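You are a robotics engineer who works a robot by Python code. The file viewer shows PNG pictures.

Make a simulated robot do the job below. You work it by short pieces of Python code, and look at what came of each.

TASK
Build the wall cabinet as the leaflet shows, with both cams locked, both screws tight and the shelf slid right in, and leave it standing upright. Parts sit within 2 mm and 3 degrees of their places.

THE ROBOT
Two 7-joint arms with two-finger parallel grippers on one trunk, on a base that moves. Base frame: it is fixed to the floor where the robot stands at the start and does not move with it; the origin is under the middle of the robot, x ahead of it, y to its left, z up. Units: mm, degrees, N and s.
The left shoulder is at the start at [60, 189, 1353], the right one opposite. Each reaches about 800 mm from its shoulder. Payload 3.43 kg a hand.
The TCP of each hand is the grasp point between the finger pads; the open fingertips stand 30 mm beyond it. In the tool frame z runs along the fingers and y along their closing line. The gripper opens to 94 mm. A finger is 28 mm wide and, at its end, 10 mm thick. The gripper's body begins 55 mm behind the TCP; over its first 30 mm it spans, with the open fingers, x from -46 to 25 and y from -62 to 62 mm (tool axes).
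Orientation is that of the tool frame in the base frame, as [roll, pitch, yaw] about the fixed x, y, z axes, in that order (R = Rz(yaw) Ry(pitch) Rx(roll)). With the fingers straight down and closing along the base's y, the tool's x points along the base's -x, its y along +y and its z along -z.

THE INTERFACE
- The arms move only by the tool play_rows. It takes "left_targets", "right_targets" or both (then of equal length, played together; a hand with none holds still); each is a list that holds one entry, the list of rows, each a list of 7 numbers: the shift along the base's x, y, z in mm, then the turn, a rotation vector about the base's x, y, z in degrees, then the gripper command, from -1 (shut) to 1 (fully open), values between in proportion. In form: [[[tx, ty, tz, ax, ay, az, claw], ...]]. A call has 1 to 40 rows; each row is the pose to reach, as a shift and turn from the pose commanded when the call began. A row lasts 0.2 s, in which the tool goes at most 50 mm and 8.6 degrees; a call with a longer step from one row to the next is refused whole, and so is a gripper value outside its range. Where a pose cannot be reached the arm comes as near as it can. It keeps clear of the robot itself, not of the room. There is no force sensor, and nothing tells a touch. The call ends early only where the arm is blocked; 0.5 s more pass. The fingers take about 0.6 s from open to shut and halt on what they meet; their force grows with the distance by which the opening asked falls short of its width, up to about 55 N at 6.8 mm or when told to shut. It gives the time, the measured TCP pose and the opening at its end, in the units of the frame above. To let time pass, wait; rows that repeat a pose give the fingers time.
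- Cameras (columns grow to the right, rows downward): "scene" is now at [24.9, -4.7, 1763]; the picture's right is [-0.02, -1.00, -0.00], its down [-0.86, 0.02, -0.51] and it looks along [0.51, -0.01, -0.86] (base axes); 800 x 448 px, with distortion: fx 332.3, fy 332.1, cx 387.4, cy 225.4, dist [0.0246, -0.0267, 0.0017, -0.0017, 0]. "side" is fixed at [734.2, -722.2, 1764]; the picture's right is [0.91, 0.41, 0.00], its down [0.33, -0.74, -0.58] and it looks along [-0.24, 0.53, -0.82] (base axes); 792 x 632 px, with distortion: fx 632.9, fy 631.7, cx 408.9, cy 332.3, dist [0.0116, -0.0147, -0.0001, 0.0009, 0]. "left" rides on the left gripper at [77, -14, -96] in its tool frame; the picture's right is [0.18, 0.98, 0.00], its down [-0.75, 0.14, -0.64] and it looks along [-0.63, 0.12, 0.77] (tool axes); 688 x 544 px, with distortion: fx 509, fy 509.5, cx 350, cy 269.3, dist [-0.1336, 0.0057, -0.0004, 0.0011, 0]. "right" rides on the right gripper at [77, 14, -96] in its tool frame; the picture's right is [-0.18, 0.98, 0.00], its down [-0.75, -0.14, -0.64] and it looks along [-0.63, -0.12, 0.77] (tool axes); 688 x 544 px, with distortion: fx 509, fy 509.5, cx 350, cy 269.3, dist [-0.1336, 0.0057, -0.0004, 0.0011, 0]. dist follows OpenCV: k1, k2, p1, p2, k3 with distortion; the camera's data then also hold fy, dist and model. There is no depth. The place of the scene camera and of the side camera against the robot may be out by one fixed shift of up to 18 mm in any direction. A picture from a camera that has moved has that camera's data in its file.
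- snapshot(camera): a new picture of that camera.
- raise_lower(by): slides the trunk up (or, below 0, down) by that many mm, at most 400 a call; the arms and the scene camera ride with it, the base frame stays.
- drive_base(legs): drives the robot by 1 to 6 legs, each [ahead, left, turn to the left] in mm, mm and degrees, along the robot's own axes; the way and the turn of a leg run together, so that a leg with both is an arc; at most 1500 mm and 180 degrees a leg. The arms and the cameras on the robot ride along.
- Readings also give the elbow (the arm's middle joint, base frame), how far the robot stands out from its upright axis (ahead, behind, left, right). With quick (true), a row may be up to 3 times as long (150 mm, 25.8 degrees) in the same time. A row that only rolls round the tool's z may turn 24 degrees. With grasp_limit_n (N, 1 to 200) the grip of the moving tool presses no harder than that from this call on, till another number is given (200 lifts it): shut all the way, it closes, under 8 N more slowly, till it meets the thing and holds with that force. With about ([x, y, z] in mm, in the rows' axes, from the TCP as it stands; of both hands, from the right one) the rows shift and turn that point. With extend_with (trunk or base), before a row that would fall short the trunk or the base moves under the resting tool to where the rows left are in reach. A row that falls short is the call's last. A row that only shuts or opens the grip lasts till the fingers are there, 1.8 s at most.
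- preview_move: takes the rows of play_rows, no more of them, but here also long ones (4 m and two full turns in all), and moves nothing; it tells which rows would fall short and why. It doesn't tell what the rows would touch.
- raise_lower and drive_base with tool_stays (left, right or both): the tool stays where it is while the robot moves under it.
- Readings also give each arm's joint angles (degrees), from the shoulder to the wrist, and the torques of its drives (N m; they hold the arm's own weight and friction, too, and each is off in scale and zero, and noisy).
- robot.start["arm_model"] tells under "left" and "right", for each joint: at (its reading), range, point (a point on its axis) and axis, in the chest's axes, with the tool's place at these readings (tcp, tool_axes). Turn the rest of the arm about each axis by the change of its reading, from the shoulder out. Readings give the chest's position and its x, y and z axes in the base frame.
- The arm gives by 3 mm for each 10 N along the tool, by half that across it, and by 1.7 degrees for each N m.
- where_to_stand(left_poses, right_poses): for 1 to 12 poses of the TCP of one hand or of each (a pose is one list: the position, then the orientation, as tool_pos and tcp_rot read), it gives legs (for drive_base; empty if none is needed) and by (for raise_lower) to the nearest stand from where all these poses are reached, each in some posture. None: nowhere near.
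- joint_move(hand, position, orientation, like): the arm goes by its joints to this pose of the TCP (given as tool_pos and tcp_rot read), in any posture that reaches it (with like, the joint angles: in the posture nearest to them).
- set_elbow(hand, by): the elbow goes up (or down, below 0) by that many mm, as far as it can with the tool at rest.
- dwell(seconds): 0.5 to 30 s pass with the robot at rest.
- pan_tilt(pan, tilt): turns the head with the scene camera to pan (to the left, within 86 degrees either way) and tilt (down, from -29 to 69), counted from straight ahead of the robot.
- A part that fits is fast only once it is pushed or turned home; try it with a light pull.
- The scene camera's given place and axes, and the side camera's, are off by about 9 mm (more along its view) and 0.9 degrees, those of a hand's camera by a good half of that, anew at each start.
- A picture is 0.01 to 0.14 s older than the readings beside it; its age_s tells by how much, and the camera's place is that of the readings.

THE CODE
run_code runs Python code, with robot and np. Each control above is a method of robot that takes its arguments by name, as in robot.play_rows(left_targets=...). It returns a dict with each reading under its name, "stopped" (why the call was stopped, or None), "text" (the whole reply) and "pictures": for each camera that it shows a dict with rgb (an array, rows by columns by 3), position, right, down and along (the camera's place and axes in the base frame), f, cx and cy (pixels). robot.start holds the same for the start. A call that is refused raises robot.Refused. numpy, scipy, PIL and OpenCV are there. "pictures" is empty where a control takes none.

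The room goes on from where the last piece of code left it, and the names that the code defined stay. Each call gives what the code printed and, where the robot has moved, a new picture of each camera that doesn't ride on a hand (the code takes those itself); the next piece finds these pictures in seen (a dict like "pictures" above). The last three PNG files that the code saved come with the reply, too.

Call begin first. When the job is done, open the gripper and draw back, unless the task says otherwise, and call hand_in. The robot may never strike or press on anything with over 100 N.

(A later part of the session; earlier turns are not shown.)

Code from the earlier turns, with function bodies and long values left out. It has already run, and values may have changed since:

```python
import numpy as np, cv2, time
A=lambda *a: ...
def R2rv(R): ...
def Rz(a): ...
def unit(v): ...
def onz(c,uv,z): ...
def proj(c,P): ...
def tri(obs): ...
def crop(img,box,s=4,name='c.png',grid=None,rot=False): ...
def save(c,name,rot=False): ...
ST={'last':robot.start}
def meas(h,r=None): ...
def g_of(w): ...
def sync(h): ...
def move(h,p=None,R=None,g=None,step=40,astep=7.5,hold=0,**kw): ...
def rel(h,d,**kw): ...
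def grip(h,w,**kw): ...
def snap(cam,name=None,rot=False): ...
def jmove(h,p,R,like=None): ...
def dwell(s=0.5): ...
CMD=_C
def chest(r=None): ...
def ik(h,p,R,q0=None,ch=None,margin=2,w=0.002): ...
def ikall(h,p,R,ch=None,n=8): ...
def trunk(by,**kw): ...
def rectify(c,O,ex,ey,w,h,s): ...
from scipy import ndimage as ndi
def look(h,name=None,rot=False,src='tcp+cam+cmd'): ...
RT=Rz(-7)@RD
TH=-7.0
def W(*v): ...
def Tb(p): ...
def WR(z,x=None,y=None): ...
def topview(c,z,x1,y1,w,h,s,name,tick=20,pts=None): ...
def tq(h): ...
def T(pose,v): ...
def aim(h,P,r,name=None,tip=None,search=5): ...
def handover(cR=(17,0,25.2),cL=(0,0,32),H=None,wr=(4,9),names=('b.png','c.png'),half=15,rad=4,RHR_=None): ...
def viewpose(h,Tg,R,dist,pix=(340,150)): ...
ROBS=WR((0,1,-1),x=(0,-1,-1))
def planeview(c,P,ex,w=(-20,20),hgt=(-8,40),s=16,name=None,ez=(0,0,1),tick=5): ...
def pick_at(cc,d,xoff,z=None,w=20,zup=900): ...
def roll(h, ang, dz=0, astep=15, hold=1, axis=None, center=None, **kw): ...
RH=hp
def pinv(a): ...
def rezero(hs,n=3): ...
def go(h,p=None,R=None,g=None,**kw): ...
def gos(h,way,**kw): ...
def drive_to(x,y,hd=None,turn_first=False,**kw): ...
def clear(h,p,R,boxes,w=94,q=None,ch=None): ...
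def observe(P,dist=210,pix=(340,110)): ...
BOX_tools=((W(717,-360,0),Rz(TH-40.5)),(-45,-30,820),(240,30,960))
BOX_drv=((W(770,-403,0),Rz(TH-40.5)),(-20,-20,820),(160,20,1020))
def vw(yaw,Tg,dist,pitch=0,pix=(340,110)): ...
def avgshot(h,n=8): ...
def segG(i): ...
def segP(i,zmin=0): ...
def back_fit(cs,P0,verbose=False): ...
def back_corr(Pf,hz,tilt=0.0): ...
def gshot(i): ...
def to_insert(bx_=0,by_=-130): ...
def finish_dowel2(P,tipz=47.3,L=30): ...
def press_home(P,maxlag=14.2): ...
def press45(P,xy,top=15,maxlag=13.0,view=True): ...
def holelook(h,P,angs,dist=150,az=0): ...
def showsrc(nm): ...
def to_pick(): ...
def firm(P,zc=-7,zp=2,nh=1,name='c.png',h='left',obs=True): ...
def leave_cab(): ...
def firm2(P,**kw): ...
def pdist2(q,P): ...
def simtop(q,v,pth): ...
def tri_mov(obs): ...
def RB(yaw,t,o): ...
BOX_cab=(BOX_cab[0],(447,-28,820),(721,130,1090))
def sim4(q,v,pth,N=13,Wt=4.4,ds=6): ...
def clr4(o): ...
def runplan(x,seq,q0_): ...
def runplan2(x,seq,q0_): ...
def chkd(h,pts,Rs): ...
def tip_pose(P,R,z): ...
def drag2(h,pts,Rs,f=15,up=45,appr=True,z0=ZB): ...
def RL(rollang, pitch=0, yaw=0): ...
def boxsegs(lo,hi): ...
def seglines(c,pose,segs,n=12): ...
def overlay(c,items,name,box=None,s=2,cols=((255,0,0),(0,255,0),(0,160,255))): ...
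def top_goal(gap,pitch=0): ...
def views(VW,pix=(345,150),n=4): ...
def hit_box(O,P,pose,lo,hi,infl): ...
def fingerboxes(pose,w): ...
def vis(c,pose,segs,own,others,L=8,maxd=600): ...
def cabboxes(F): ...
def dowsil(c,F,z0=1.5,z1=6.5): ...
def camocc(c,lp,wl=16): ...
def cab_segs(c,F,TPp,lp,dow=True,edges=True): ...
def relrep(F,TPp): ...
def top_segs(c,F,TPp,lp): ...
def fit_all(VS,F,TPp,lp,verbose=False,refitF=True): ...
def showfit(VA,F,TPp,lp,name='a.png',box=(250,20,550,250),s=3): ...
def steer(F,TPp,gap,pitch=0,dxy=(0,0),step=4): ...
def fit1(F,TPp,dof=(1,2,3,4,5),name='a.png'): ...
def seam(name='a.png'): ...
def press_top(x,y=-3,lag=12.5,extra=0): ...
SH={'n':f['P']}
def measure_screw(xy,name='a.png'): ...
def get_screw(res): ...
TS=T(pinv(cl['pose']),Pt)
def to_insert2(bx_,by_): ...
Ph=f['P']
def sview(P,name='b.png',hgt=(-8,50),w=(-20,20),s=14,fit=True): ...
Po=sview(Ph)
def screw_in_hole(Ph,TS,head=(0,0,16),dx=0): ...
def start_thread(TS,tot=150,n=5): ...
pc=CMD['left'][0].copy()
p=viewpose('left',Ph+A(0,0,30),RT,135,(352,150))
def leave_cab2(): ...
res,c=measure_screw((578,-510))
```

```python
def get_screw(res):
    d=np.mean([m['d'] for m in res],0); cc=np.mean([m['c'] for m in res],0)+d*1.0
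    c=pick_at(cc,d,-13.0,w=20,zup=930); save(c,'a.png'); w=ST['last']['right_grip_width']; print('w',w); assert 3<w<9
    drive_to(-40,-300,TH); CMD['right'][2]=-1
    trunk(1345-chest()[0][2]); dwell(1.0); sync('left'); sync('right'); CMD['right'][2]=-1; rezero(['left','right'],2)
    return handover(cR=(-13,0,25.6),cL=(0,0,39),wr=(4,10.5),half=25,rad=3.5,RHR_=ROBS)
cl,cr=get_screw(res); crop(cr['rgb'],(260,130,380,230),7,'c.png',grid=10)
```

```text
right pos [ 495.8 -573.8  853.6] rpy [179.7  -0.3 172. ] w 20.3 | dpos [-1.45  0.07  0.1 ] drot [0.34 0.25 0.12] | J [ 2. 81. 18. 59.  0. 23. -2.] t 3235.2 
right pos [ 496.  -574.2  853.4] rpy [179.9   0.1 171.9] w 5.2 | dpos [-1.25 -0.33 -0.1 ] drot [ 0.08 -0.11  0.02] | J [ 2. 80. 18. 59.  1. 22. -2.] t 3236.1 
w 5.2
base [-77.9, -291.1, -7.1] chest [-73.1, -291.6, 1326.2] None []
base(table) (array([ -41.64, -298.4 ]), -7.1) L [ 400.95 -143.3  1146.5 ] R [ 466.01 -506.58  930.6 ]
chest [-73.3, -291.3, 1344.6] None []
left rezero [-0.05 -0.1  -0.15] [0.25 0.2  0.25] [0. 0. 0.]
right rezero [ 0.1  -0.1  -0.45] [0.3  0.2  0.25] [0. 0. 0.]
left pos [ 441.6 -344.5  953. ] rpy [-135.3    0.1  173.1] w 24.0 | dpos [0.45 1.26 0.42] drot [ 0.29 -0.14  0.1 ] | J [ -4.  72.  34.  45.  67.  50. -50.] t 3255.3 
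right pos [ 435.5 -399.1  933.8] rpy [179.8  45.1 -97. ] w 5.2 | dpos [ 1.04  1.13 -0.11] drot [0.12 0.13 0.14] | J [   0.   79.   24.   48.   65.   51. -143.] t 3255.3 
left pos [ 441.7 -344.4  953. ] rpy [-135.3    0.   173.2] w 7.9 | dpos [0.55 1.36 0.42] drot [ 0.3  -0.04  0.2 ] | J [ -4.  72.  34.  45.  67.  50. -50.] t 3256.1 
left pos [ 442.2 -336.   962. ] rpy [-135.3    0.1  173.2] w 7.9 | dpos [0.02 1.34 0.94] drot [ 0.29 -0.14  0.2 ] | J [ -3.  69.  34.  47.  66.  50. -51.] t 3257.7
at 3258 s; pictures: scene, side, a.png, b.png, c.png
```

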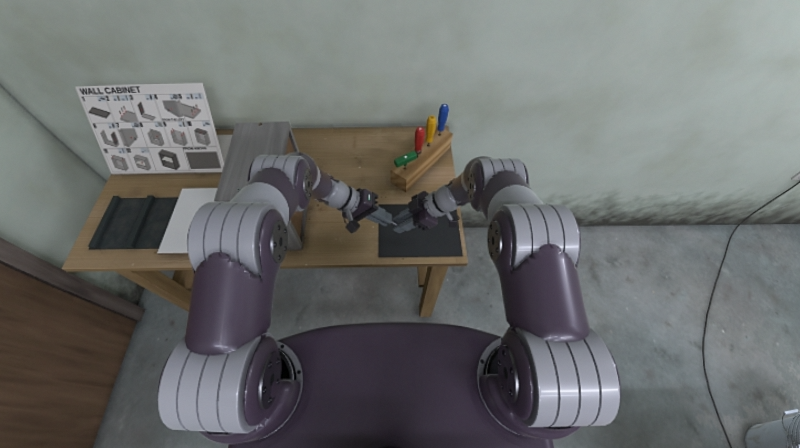

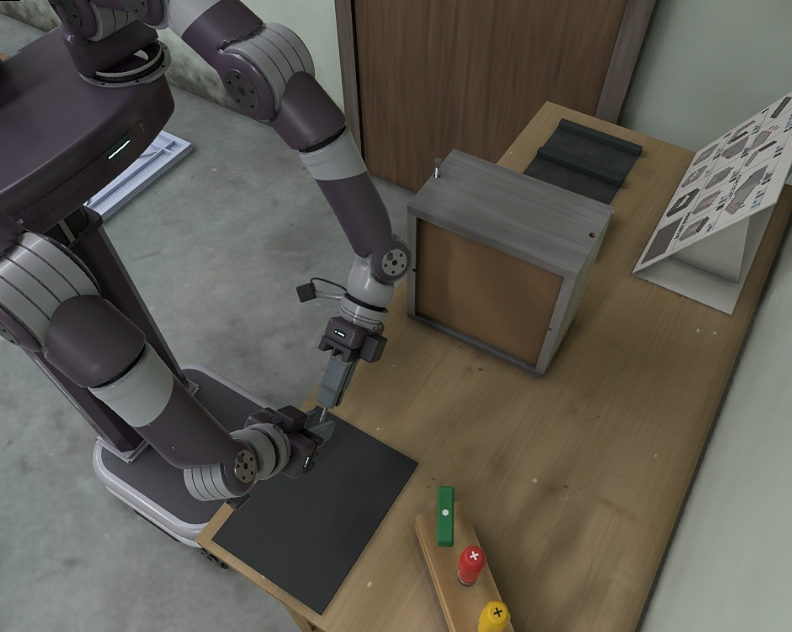

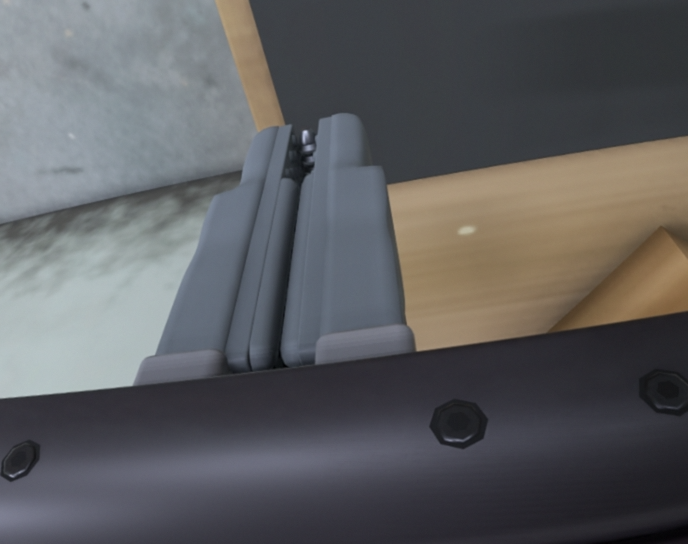

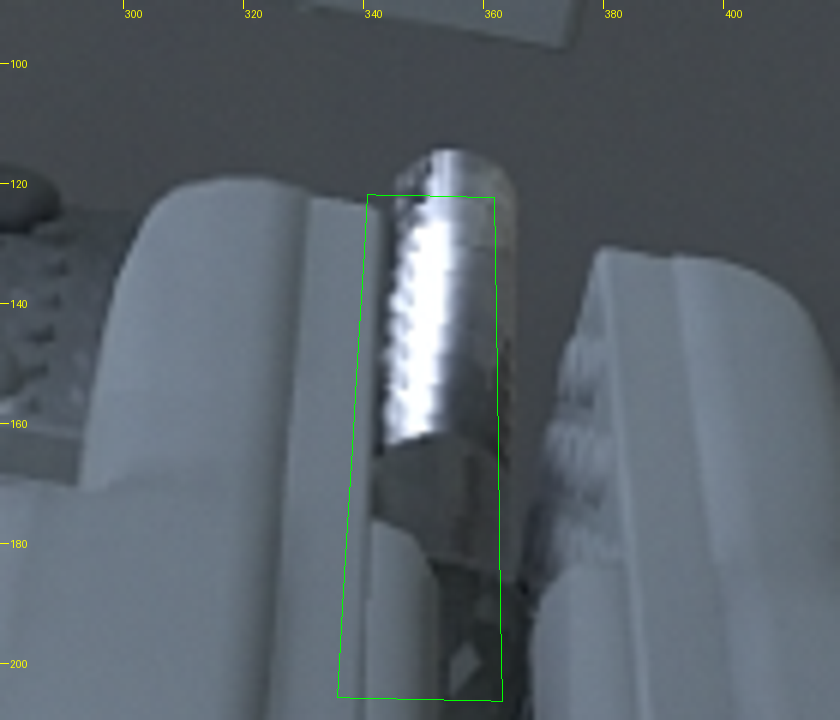

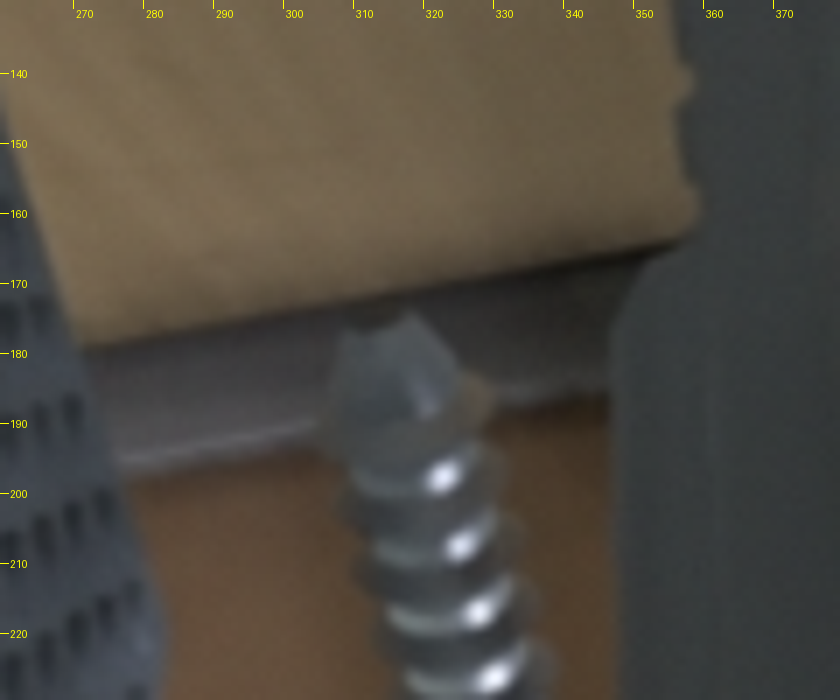

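```python
Pt=tri([(cl,(355,118)),(cr,(313,174))]); Pt=Pt[0] if isinstance(Pt,tuple) else Pt
TS=T(pinv(cl['pose']),Pt); print('tip in tool',TS)
to_insert2(240,-132)
go('left',SH['f']+A(0,0,40)-RT@TS,RT,hold=4,quiet=True); d,f=aim('left',SH['f'],5.4,None,TS)
Ph=f['P']; rel('left',(d[0],d[1],d[2]+25),step=10,hold=3,quiet=True); d,f=aim('left',Ph,5.4,None,TS); Ph=f['P']
rel('left',(d[0]*.7,d[1]*.7,d[2]+4),step=8,hold=3,quiet=True)
observe(Ph+A(0,0,8))
Po=sview(Ph); c=look('left'); crop(c['rgb'],(280,90,420,210),6,'a.png',grid=20)
```

```text
tip in tool [-0.06  0.8  65.94]
chest [-72.9, -291.7, 1406.9] None []
base [226.4, -161.0, -6.7] chest [229.4, -158.2, 1408.2] None []
base(table) (array([ 244.25, -132.32]), -6.8) L [ 702.39   29.92 1248.2 ] R [ 683.46 -312.34 1182.7 ]
left rezero [ 0.35 -0.75 -0.4 ] [0.05 0.05 0.2 ] [0. 0. 0.]
right rezero [0.2  0.4  0.65] [0.2  0.   0.15] [0. 0. 0.]
hole [ 712.93  -29.08 1100.34] r 5.41 rms 0.04 tip [ 711.82  -27.9  1141.32] d [  1.11  -1.18 -40.98]
hole [ 713.32  -28.9  1100.34] r 5.41 rms 0.04 tip [ 713.2   -28.65 1125.71] d [  0.12  -0.25 -25.37]
hole(obs) [ 712.47   59.42 1100.34] 0.22898821779510997
at 3288 s; pictures: scene, side, b.png, a.png
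```

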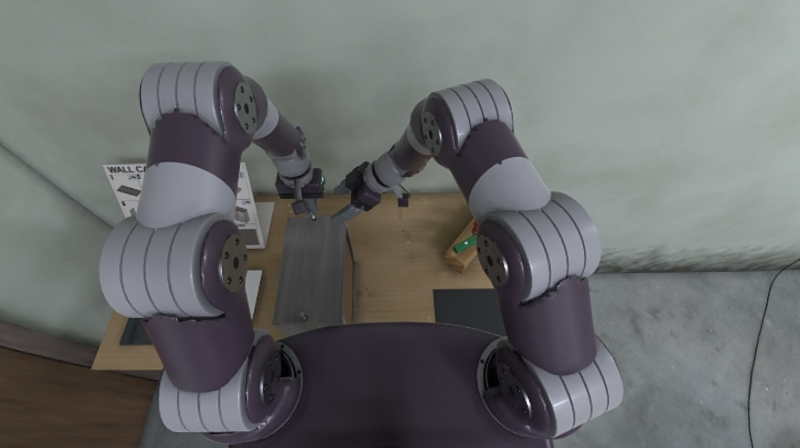

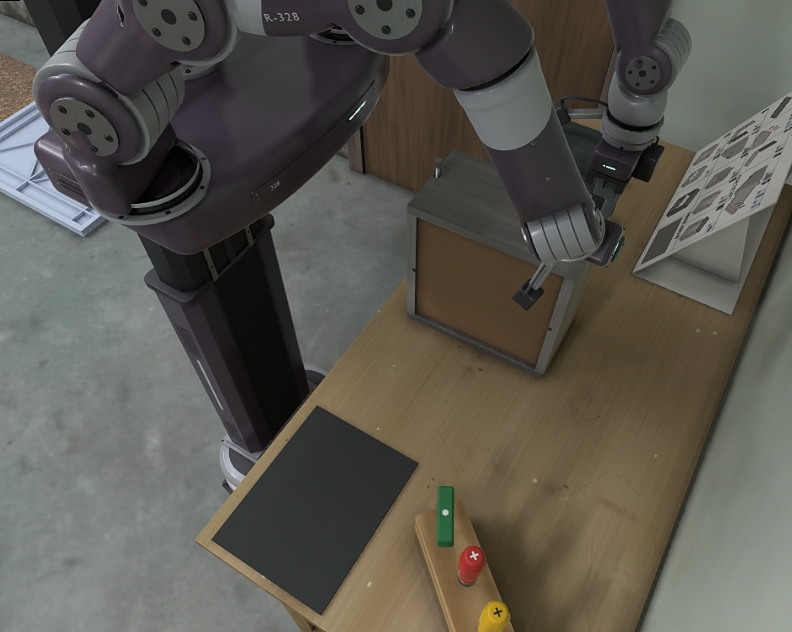

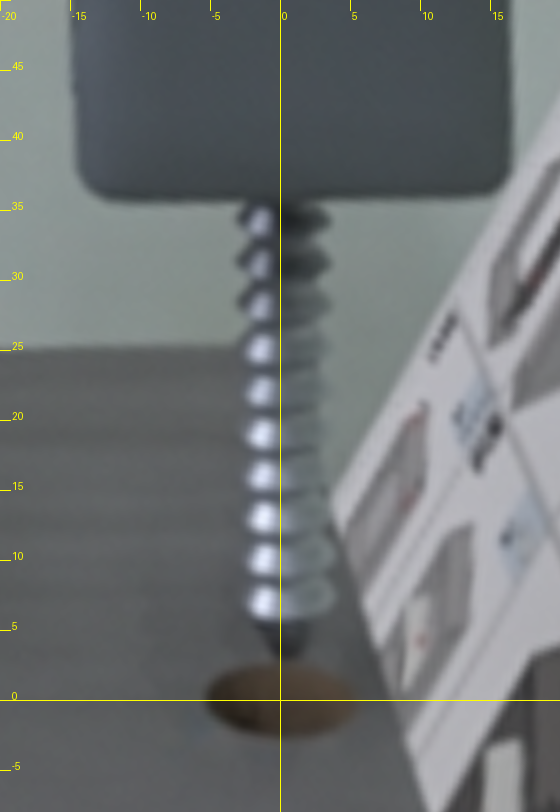

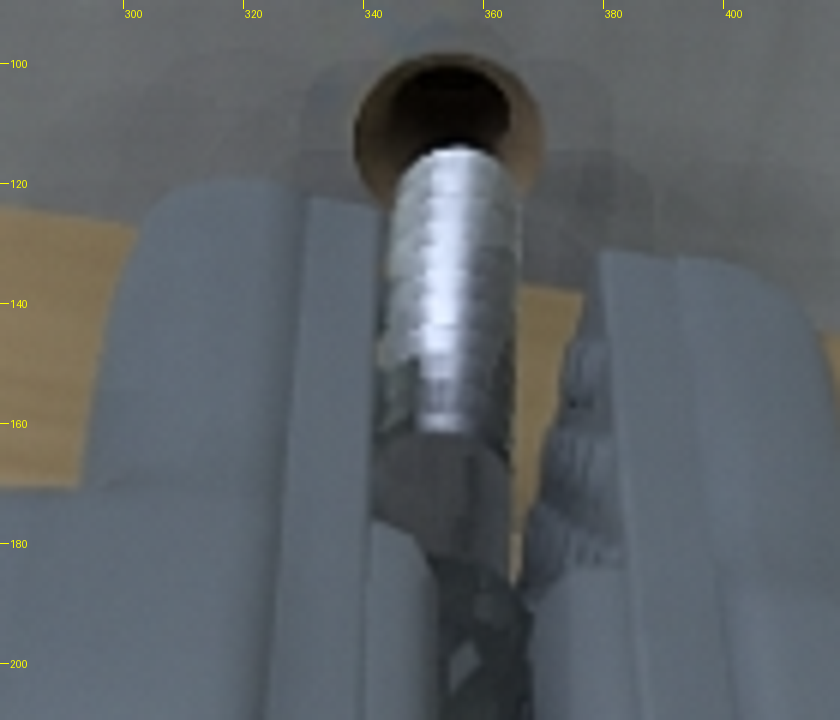

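```python
screw_in_hole(Ph,TS,dx=-0.3); sview(Po,fit=False,name='c.png')
dep=Ph[2]-T(meas('left'),TS)[2]
if dep>17:
    start_thread(TS)
    rel('left',(0,0,2.5),hold=1,quiet=True); grip('left',24,quiet=True); pc=CMD['left'][0].copy()
    move('left',pc+A(0,0,45),step=12,quiet=True)
    go('left',A(Ph[0],Ph[1],1200),Rz(-75)@RT,g=g_of(60),quiet=True)
    p=viewpose('left',Ph+A(0,0,30),RT,165,(352,120)); go('left',p+A(0,0,10),RT,quiet=True); go('left',p,RT,g=g_of(70),hold=3,quiet=True)
    c=avgshot('left',6); planeview(c,Ph+A(0,0,30),W(0,-1,0),(-12,12),(-12,12),24,'a.png',ez=W(1,0,0)); sview(Po,fit=False); SH['f']=Ph.copy()
```

```text
[(2.0, 1.5), (4.0, 0.5), (6.0, 0.7), (8.0, 0.1), (10.0, 1.1), (12.0, 0.5), (14.0, 1.9), (16.0, 0.8), (18.0, 1.5), (20.0, 1.1), (22.0, 0.0), (24.0, 1.8), (26.0, 3.7)] tip depth 19.6 [-4. -1. 16.]
hole(obs) [ 712.47   59.42 1100.34] None
0 t7 -0.22 z 1147.7 [0.2 1.1 5. ] [-0.1 -0.6 -0.5] 8.3 -31.7
1 t7 -0.18 z 1145.7 [1.1 0.8 3.3] [-0.4 -0.4 -0.7] 8.4 -60.7
2 t7 -0.16 z 1145.1 [-0.6  0.4  2.9] [-0.2 -0.4 -0.4] 8.3 -90.2
3 t7 -0.20 z 1144.8 [0.1 0.3 2.9] [-0.1 -0.4 -0.5] 8.4 -119.2
4 t7 -0.14 z 1144.3 [ 1.9 -0.3  2.6] [-0.3 -0.4 -0.4] 8.3 -148.8
hole(obs) [ 712.47   59.42 1100.34] None
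at 3310 s; pictures: scene, side, c.png, a.png, b.png
```

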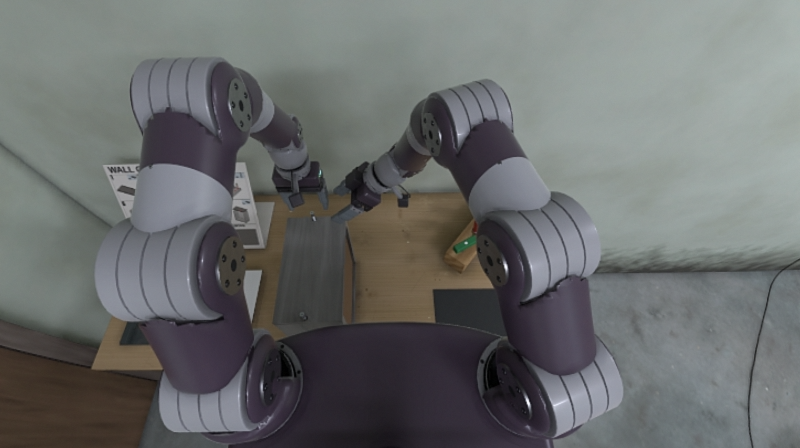

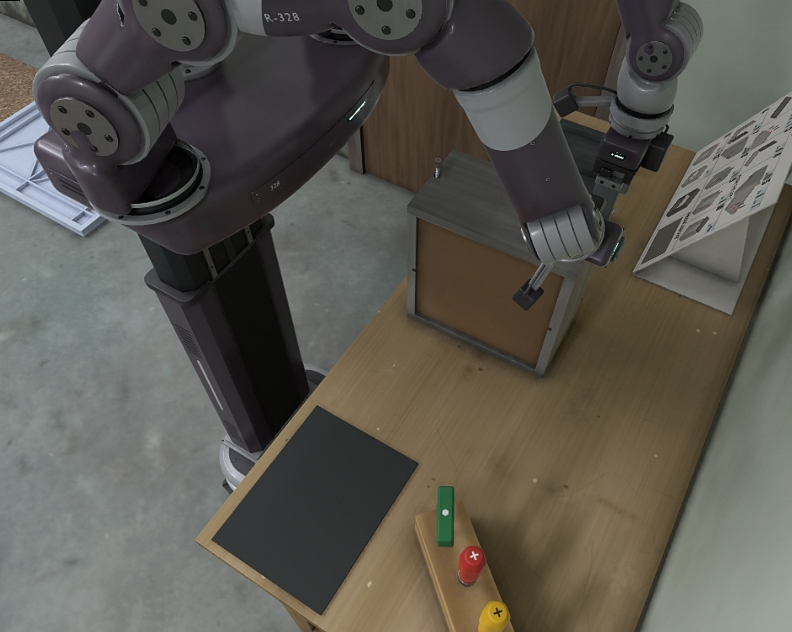

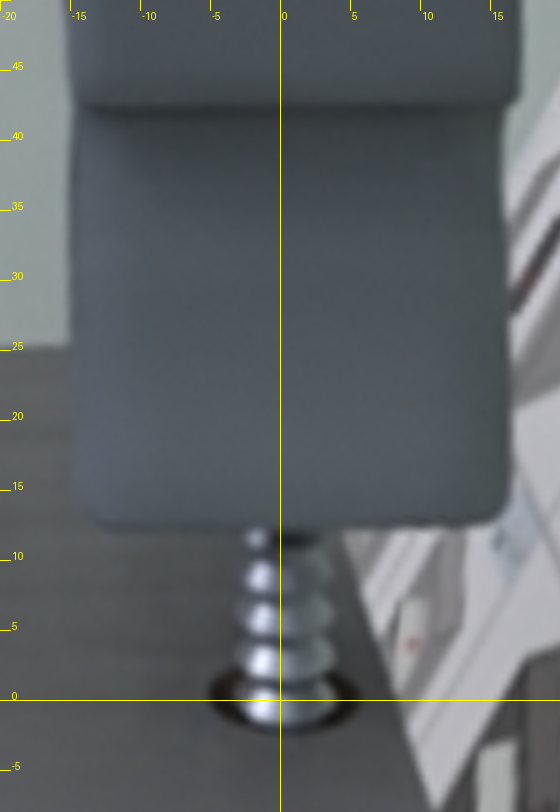

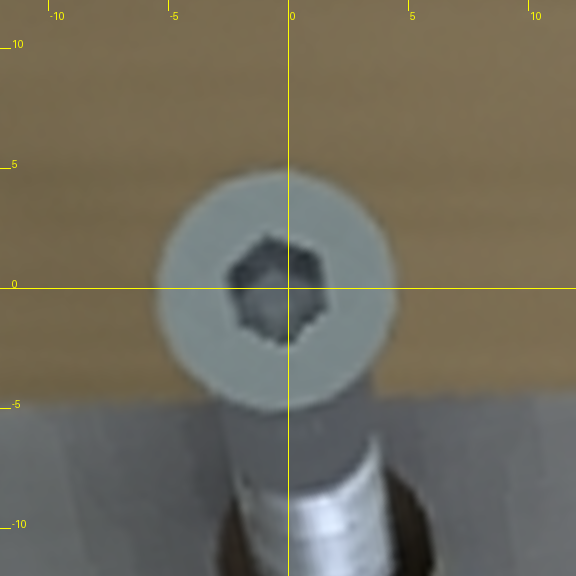

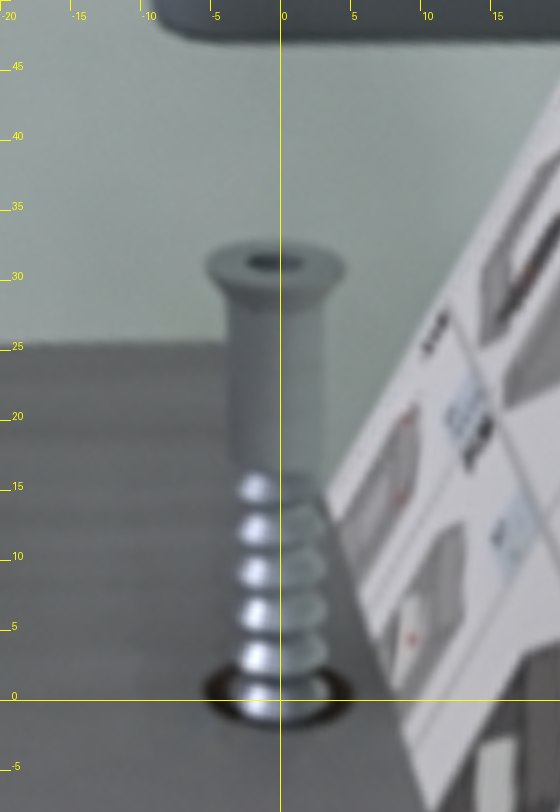

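```python
leave_cab2(); go('left',W(620,230,1230),RT,g=1,quiet=True)
KS=[]
KP=W(717,-359.6,945)
for R_,dist in ((Rz(-40)@RT,210),(Rz(50)@RT,210)):
    p=viewpose('right',KP,R_,dist,(340,130)); print(Tb(p),clear('right',p,R_,[BOX_cab,BOX_tools,BOX_drv])); go('right',A(p[0],p[1],1120),R_,g=1,quiet=True); go('right',p,R_,hold=3,quiet=True); KS.append(avgshot('right',3)); go('right',A(p[0],p[1],1120),R_,quiet=True)
save(KS[0],'a.png'); save(KS[1],'b.png'); topview(KS[1],956,780,-290,140,130,6,'c.png',tick=10)
```

```text
[ 698.93 -345.15 1048.09] [229, 60, 67]
[ 702.55 -377.67 1048.09] [280, 57, -2]
at 3328 s; pictures: scene, side, a.png, b.png, c.png
```

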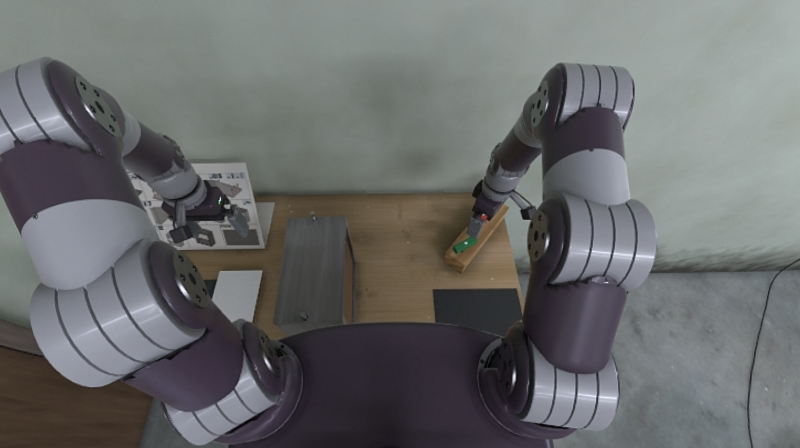

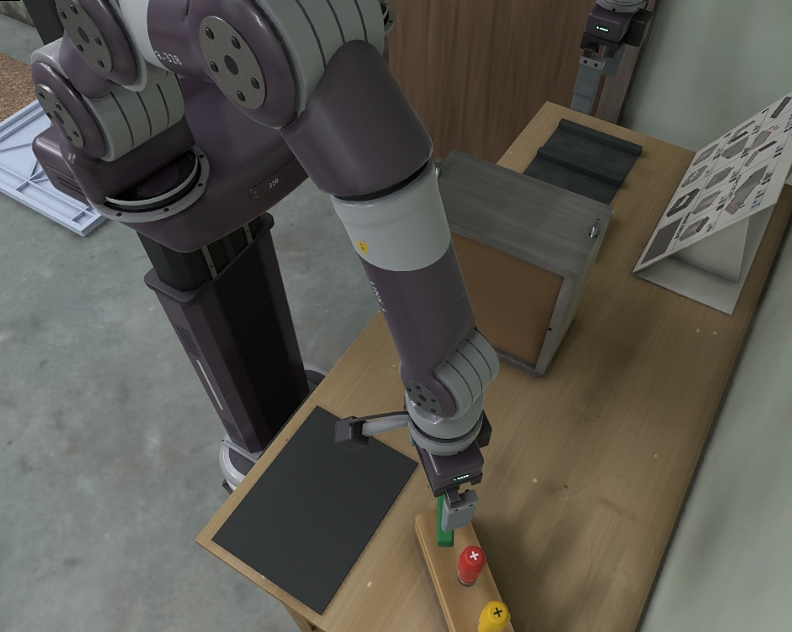

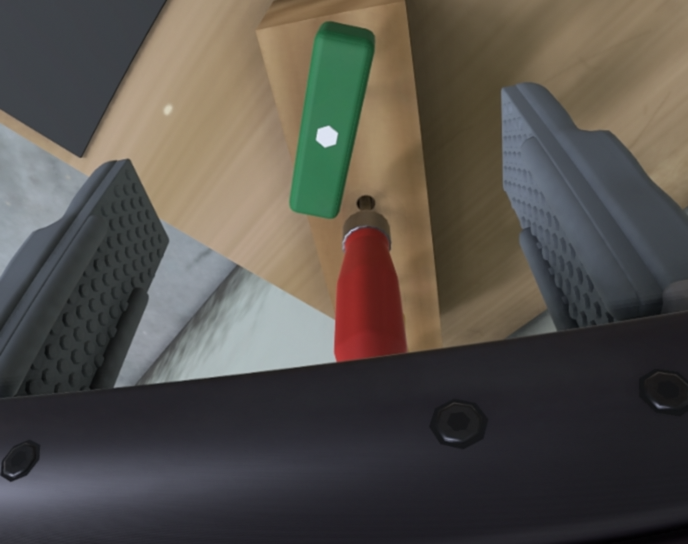

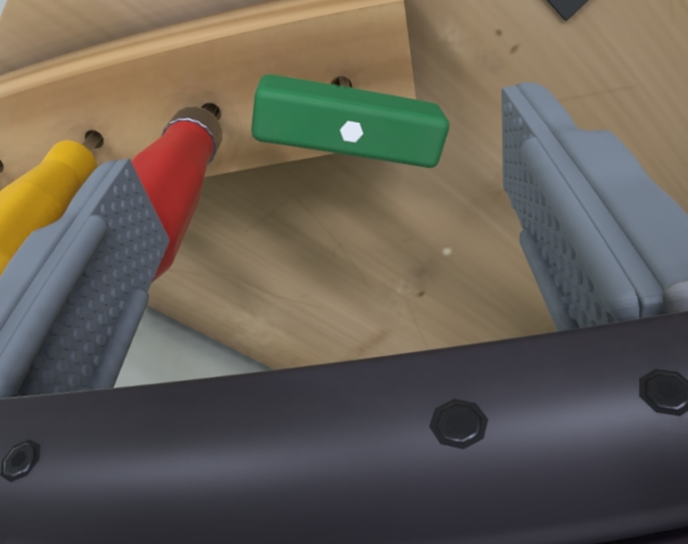

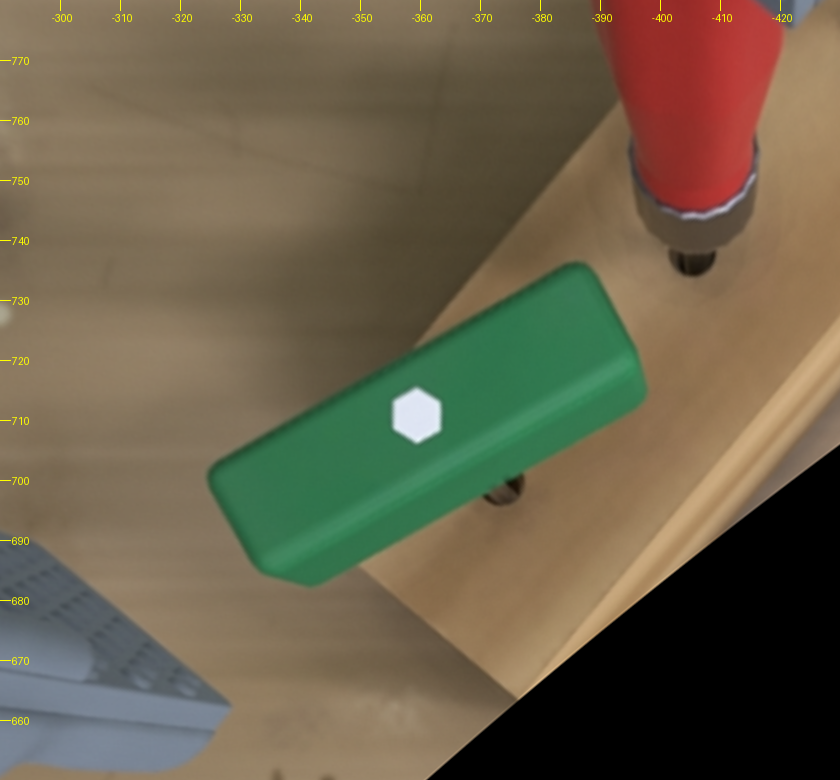

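```python
def whiteblob(c,uv,r=16):
    im=c['rgb'].astype(float); u0,v0=int(uv[0]),int(uv[1]); sub=im[v0-r:v0+r+1,u0-r:u0+r+1,0]; m=np.clip((sub-90)/100,0,1); yy,xx=np.mgrid[-r:r+1,-r:r+1]
    return (u0+(m*xx).sum()/m.sum(),v0+(m*yy).sum()/m.sum())
u1,u2=whiteblob(KS[0],(327,136)),whiteblob(KS[1],(351,131)); r_=tri([(KS[0],u1),(KS[1],u2)]); print(u1,u2,r_); KT=r_[0] if isinstance(r_,tuple) else r_; print('top',Tb(KT))
print('hole',Tb(onz(KS[1],(342,84),891.5)), 'red hole',Tb(onz(KS[1],(210,110),891.5)),Tb(onz(KS[0],(366,203),891.5)),Tb(RH))
def greenaxis(c,z):
    im=rectify(c,W(Tb(KT)[0]+50,Tb(KT)[1]+50,z),W(0,-1,0),W(-1,0,0),100,100,6).astype(float); m=(im[...,1]>im[...,0]*1.35)&(im[...,1]>50); m=ndi.binary_fill_holes(m)
    import cv2
    cs,_=cv2.findContours(m.astype(np.uint8),cv2.RETR_EXTERNAL,cv2.CHAIN_APPROX_NONE); r=cv2.minAreaRect(max(cs,key=len)); return r[1][0]/6,r[1][1]/6,r[2]
print(greenaxis(KS[0],KT[2]-4),greenaxis(KS[1],KT[2]-4))
topview(KS[0],KT[2]-3,760,-310,100,100,6,'a.png',tick=10,pts=[KT])
```

```text
(np.float64(326.40787739902606), np.float64(136.1048696648525)) (np.float64(351.11631339999445), np.float64(131.18382864941648)) (array([ 661.64, -443.62,  956.76]), [0.24, 0.24])
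top [ 710.78 -359.68  956.76]
hole [ 717.17 -359.75  891.5 ] red hole [ 769.35 -403.5   891.5 ] [ 770.62 -403.43  891.5 ] [ 769.68 -402.77  891.5 ]
(21.418914794921875, 80.0635477701823, 61.50436782836914) (27.451451619466145, 74.64455159505208, 60.857025146484375)
at 3328 s; pictures: a.png
```

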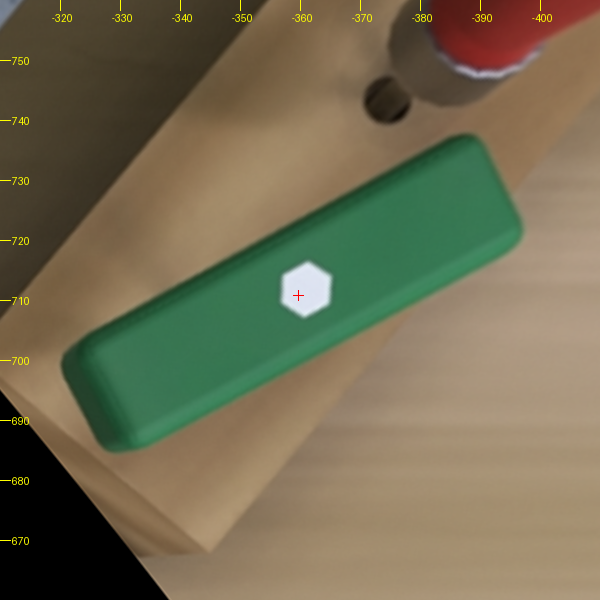

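```python
KH=W(717.2,-359.75,891.5)
a=unit(KT-(KH+W(-1.8,0,0))); xb=W(-0.48,0.875,0); xb=unit(xb-a*(xb@a)); RK=np.c_[xb,np.cross(-a,xb),-a]; pk=KT+a*10
print(clear('right',pk,RK,[BOX_drv],w=40), ik('right',pk,RK)[0].round())
go('right',A(pk[0],pk[1],1110),RK,g=g_of(42),quiet=True)
move('right',pk+a*45,RK,step=20,quiet=True,hold=2); c=look('right','a.png'); u=whiteblob(c,np.ravel(proj(c,KT))); print('mark seen at',Tb(onz(c,u,KT[2])))
dd=onz(c,u,KT[2])-KT; assert np.linalg.norm(dd)<4
move('right',pk+dd*0.7,RK,step=10,hold=3)
grip('right',0); save(look('right'),'b.png')
```

```text
[6] [ 6. 72. 17. 80.  4.  7. 51.]
mark seen at [ 710.02 -359.72  956.76]
right pos [ 661.5 -441.8  966.1] rpy [176.6   1.9 111.5] w 42.1 | dpos [ 1.09  1.69 -0.64] drot [ 0.05  0.15 -0.13] | J [ 6. 69. 21. 78.  3.  7. 53.] t 3334.7 
right pos [ 661.7 -442.   966.1] rpy [176.6   1.9 111.5] w 20.9 | dpos [ 1.29  1.49 -0.64] drot [ 0.05  0.15 -0.13] | J [ 6. 69. 21. 78.  2.  7. 54.] t 3335.5
at 3336 s; pictures: scene, side, a.png, b.png
```

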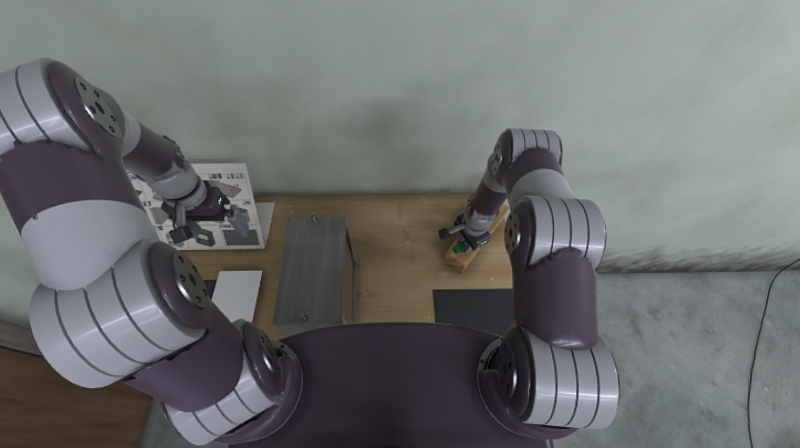

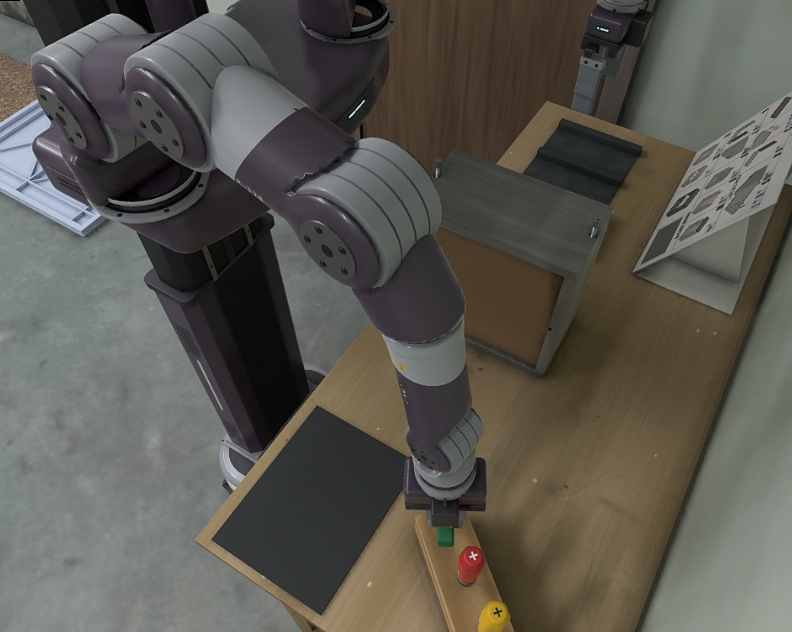

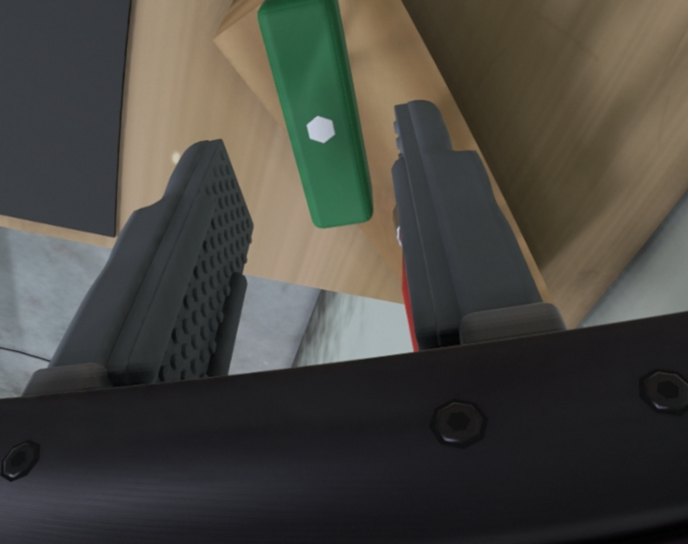

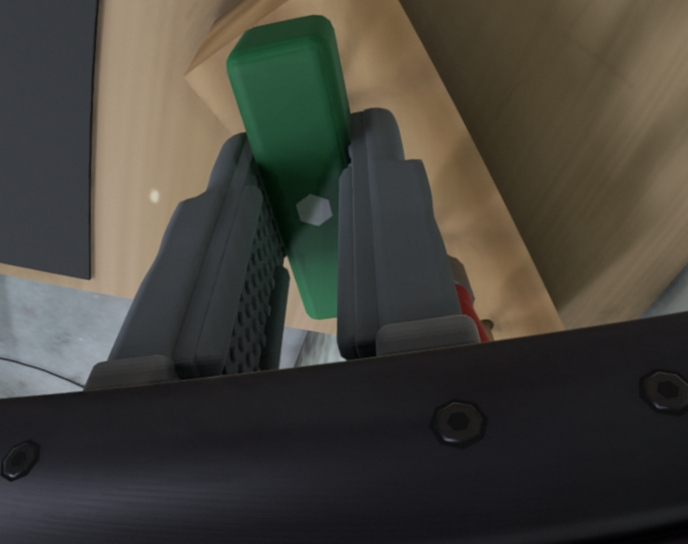

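```python
pk=CMD['right'][0].copy(); KZ=meas('right')[0][2]
move('right',pk+a*40,RK,step=10,hold=1); move('right',pk+a*85,RK,step=15,hold=1)
RKV=WR((0,0,-1),x=(-0.48,0.875,0))
move('right',A(pk[0],pk[1],1150)+W(-8,0,0),RKV,step=25,hold=3)
c=look('right','a.png'); s_=snap('side'); 
go('right',W(690,-250,1200),Rz(30)@RKV,hold=2,quiet=True)
p,R_=vw(0,W(690,-250,1110),260,pitch=0,pix=(345,110)); print(Tb(p),ik('left',p,R_)[0].round(),ik('left',p,R_)[1],clear('left',p,R_,[BOX_cab]))
s_=snap('scene'); uv=np.ravel(proj(s_,CMD['right'][0]+A(0,0,-70))); crop(s_['rgb'],(int(uv[0])-50,int(uv[1])-50,int(uv[0])+50,int(uv[1])+50),8,'b.png')
```

```text
right pos [ 658.  -442.9 1007.1] rpy [176.7   2.1 111.5] w 20.9 | dpos [0.39 0.2  0.46] drot [-0.18  0.17 -0.13] | J [ 6. 61. 22. 85.  2.  8. 54.] t 3336.7 
right pos [ 653.8 -441.6 1051.7] rpy [176.7   1.9 111.4] w 20.9 | dpos [-0.66  1.07  0.17] drot [ 0.01  0.25 -0.23] | J [ 6. 53. 22. 91.  2. 10. 54.] t 3337.7 
right pos [ 652.1 -441.8 1150.9] rpy [179.9   0.  111.5] w 20.9 | dpos [-0.37  0.71  0.9 ] drot [ 0.04 -0.09 -0.25] | J [ 6. 40. 18. 98. -0. 24. 56.] t 3339.1 
[ 688.14 -126.34 1190.46] [  -6.   18.   64.   65.   66.   50. -136.] 0.0014503386363247102 [89]
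at 3341 s; pictures: scene, side, a.png, b.png
```

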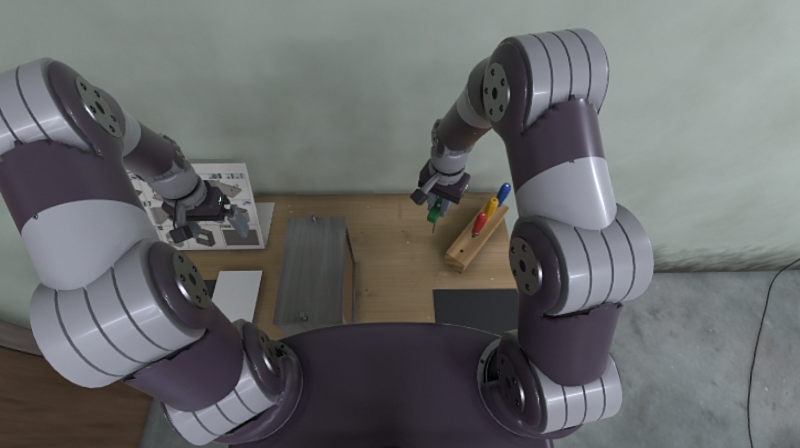

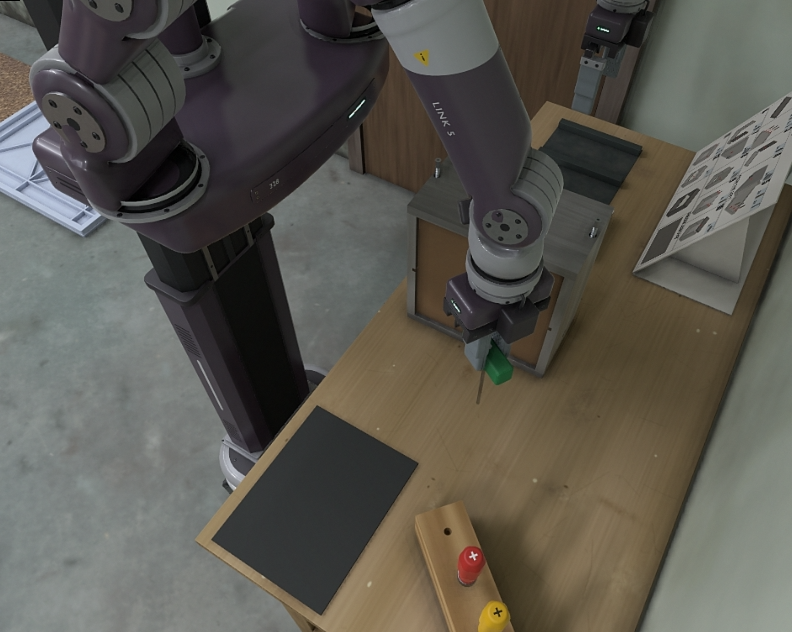

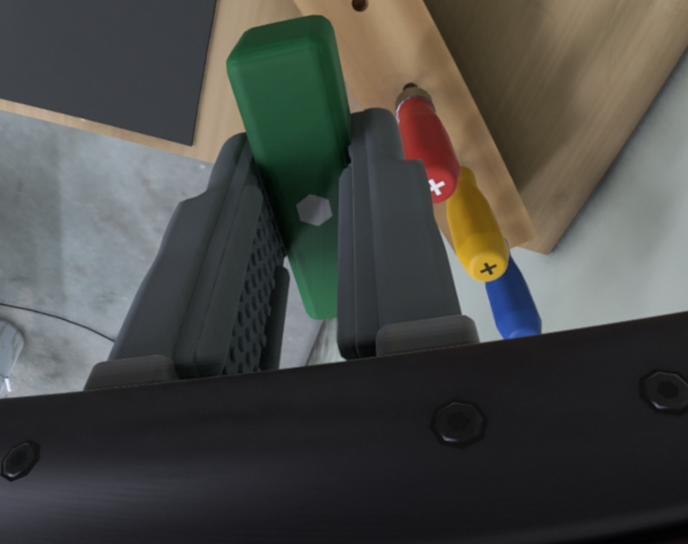

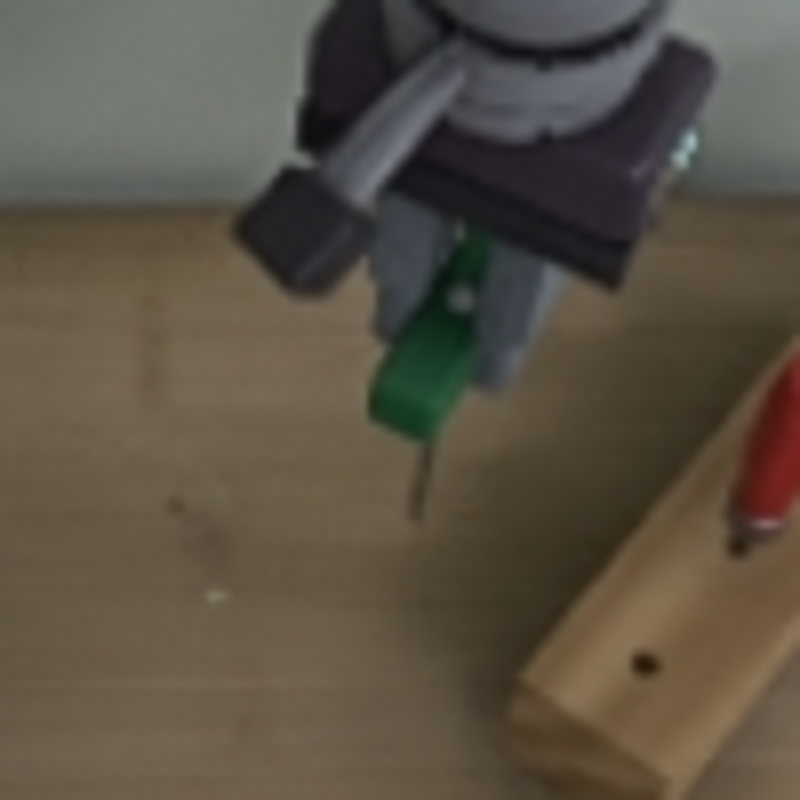

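```python
go('right',W(660,-290,1315),RT,quiet=True)
go('left',W(600,200,1250),RT,quiet=True)
drive_to(266,215,TH); CMD['right'][2]=-1
print(chest()[0])
Hf=SH['f']+A(0,0,30)
for z_ in (1330,1275,1245): r=ik('right',A(Hf[0],Hf[1],z_),RT); print(z_,r[0].round(),round(r[1],1))
for yaw_,pt in ((0,0),(20,0),(60,0),(80,0),(0,10)):
    p,R_=vw(yaw_,Hf,170,pitch=pt,pix=(345,130)); print(yaw_,pt,Tb(p).round(),Tb(p+R_@A(77,-14,-96)).round(),clear('left',p,R_,[(BOX_cab[0],BOX_cab[1],(721,132,1103))]),[x[1].tolist() for x in ikall('left',p,R_) if x[0]<0.5][:3])
```

```text
base [293.1, 181.4, -6.9] chest [293.6, 182.7, 1410.6] None []
base(table) (array([268.81, 215.77]), -6.9) L [ 622.46  550.46 1251.7 ] R [ 682.17   61.69 1315.2 ]
[ 293.8  185.2 1410.5]
1330 [ -4.  19.   9. 102.   0.  49.   4.] 0.0
1275 [ -4.  23.  13. 104.   0.  40.   4.] 0.0
1245 [ -4.  26.  15. 103.   0.  35.   4.] 0.0
0 0 [ 713.  101. 1172.] [ 699.  223. 1185.] [43] [[-23.0, 28.0, 61.0, 55.0, 74.0, 42.0, -128.0], [-23.0, 51.0, 11.0, 94.0, -92.0, -40.0, 34.0], [-23.0, 57.0, -1.0, 101.0, -91.0, -40.0, 32.0]]
20 0 [ 699.   99. 1172.] [ 644.  209. 1185.] [43] [[-29.0, 12.0, 81.0, 54.0, 97.0, 28.0, -129.0], [-29.0, 43.0, 19.0, 103.0, -54.0, -35.0, 17.0], [-29.0, 47.0, 13.0, 107.0, -53.0, -36.0, 15.0]]
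60 0 [ 676.   81. 1172.] [ 563.  130. 1185.] [43] [[-49.0, 25.0, 48.0, 90.0, 28.0, -30.0, -11.0], [-49.0, 37.0, 28.0, 104.0, 24.0, -34.0, -7.0], [-49.0, 46.0, 11.0, 115.0, 23.0, -37.0, -5.0]]
80 0 [ 670.   67. 1172.] [ 547.   75. 1185.] [43] [[-58.0, 37.0, 31.0, 93.0, 67.0, -35.0, -24.0], [-58.0, 15.0, 77.0, 55.0, -91.0, 32.0, 130.0], [-58.0, 31.0, 45.0, 83.0, -109.0, 34.0, 150.0]]
0 10 [ 713.   93. 1178.] [ 699.  211. 1213.] [48] [[-27.0, 28.0, 57.0, 56.0, 58.0, 37.0, -109.0], [-27.0, 51.0, 7.0, 94.0, -107.0, -32.0, 53.0], [-27.0, 56.0, -4.0, 100.0, -106.0, -32.0, 51.0]]
at 3347 s; pictures: scene, side
```

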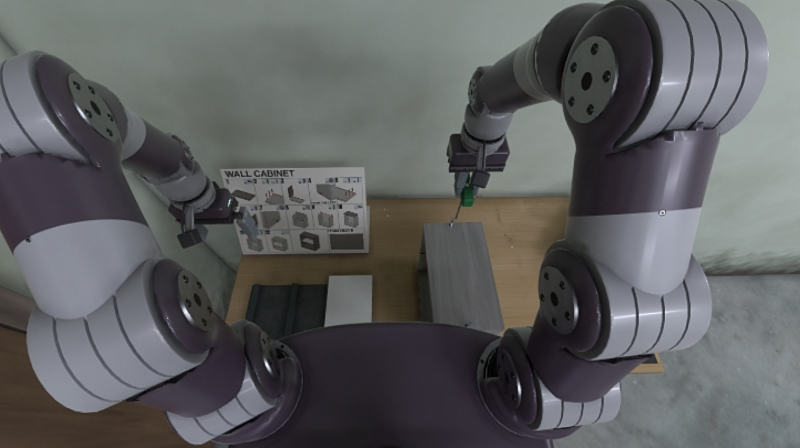

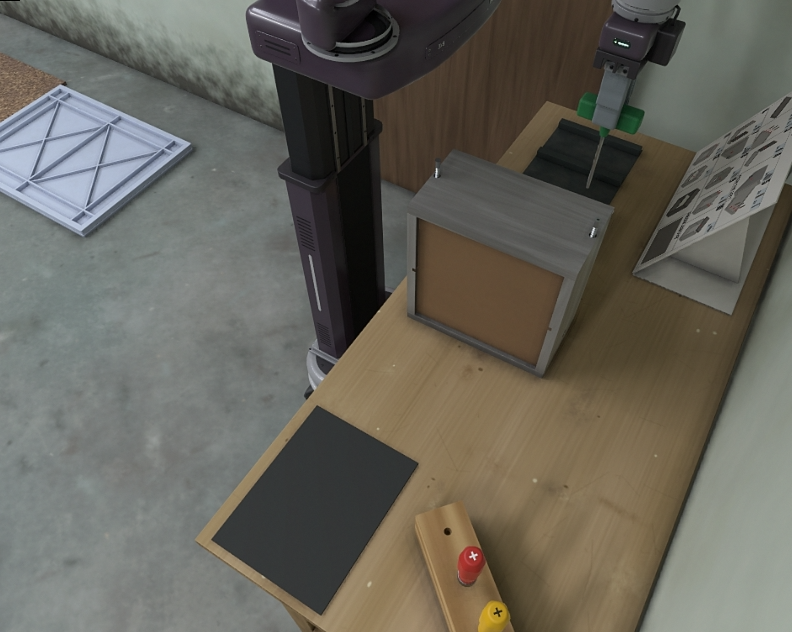

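```python
p,R_=vw(0,Hf,225,pitch=5,pix=(345,125)); print(Tb(p).round(),[x[1].tolist() for x in ikall('left',p,R_) if x[0]<0.5][:4])
go('left',W(660,400,1250),RT,g=1,quiet=True)
jmove('left',W(690,330,1240),R_,like=[-15,50,11,94,-95,-40,40]); sync('left'); sync('right'); CMD['right'][2]=-1
go('left',p,R_,g=1,hold=2)
go('right',A(Hf[0],Hf[1],1305),RT,hold=3)
c=avgshot('left',3); save(c,'a.png'); planeview(c,Hf,W(-1,0,0),(-20,20),(-32,45),12,'b.png')
```

```text
[ 710.  146. 1200.] [[-19.0, 19.0, 63.0, 61.0, 63.0, 43.0, -122.0], [-19.0, 45.0, 9.0, 101.0, -102.0, -38.0, 40.0], [-19.0, 51.0, -2.0, 108.0, -101.0, -38.0, 38.0], [-19.0, 49.0, 1.0, 106.0, -101.0, -38.0, 38.0]]
left pos [ 724.3  243.5 1239.8] rpy [179.8  40.   83.2] w 94.1 | dpos [-0.77  0.05 -0.2 ] drot [-0.02 -0.15  0.33] | J [   9.   36.    7.  114. -121.  -48.   31.] t 3350.9 
left pos [ 722.6   57.3 1200.4] rpy [-179.9   39.8   82.7] w 94.1 | dpos [-0.35 -0.93  0.5 ] drot [ 0.21  0.05 -0.36] | J [ -19.   45.    8.  102. -102.  -38.   39.] t 3352.7 
right pos [ 713.7  -28.6 1305.3] rpy [180.    0.  172.9] w 20.8 | dpos [0.38 0.3  0.3 ] drot [ 0.  -0.  -0.1] | J [ -4.  17.  17. 100.   0.  46.   4.] t 3354.2
at 3354 s; pictures: scene, side, a.png, b.png
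```

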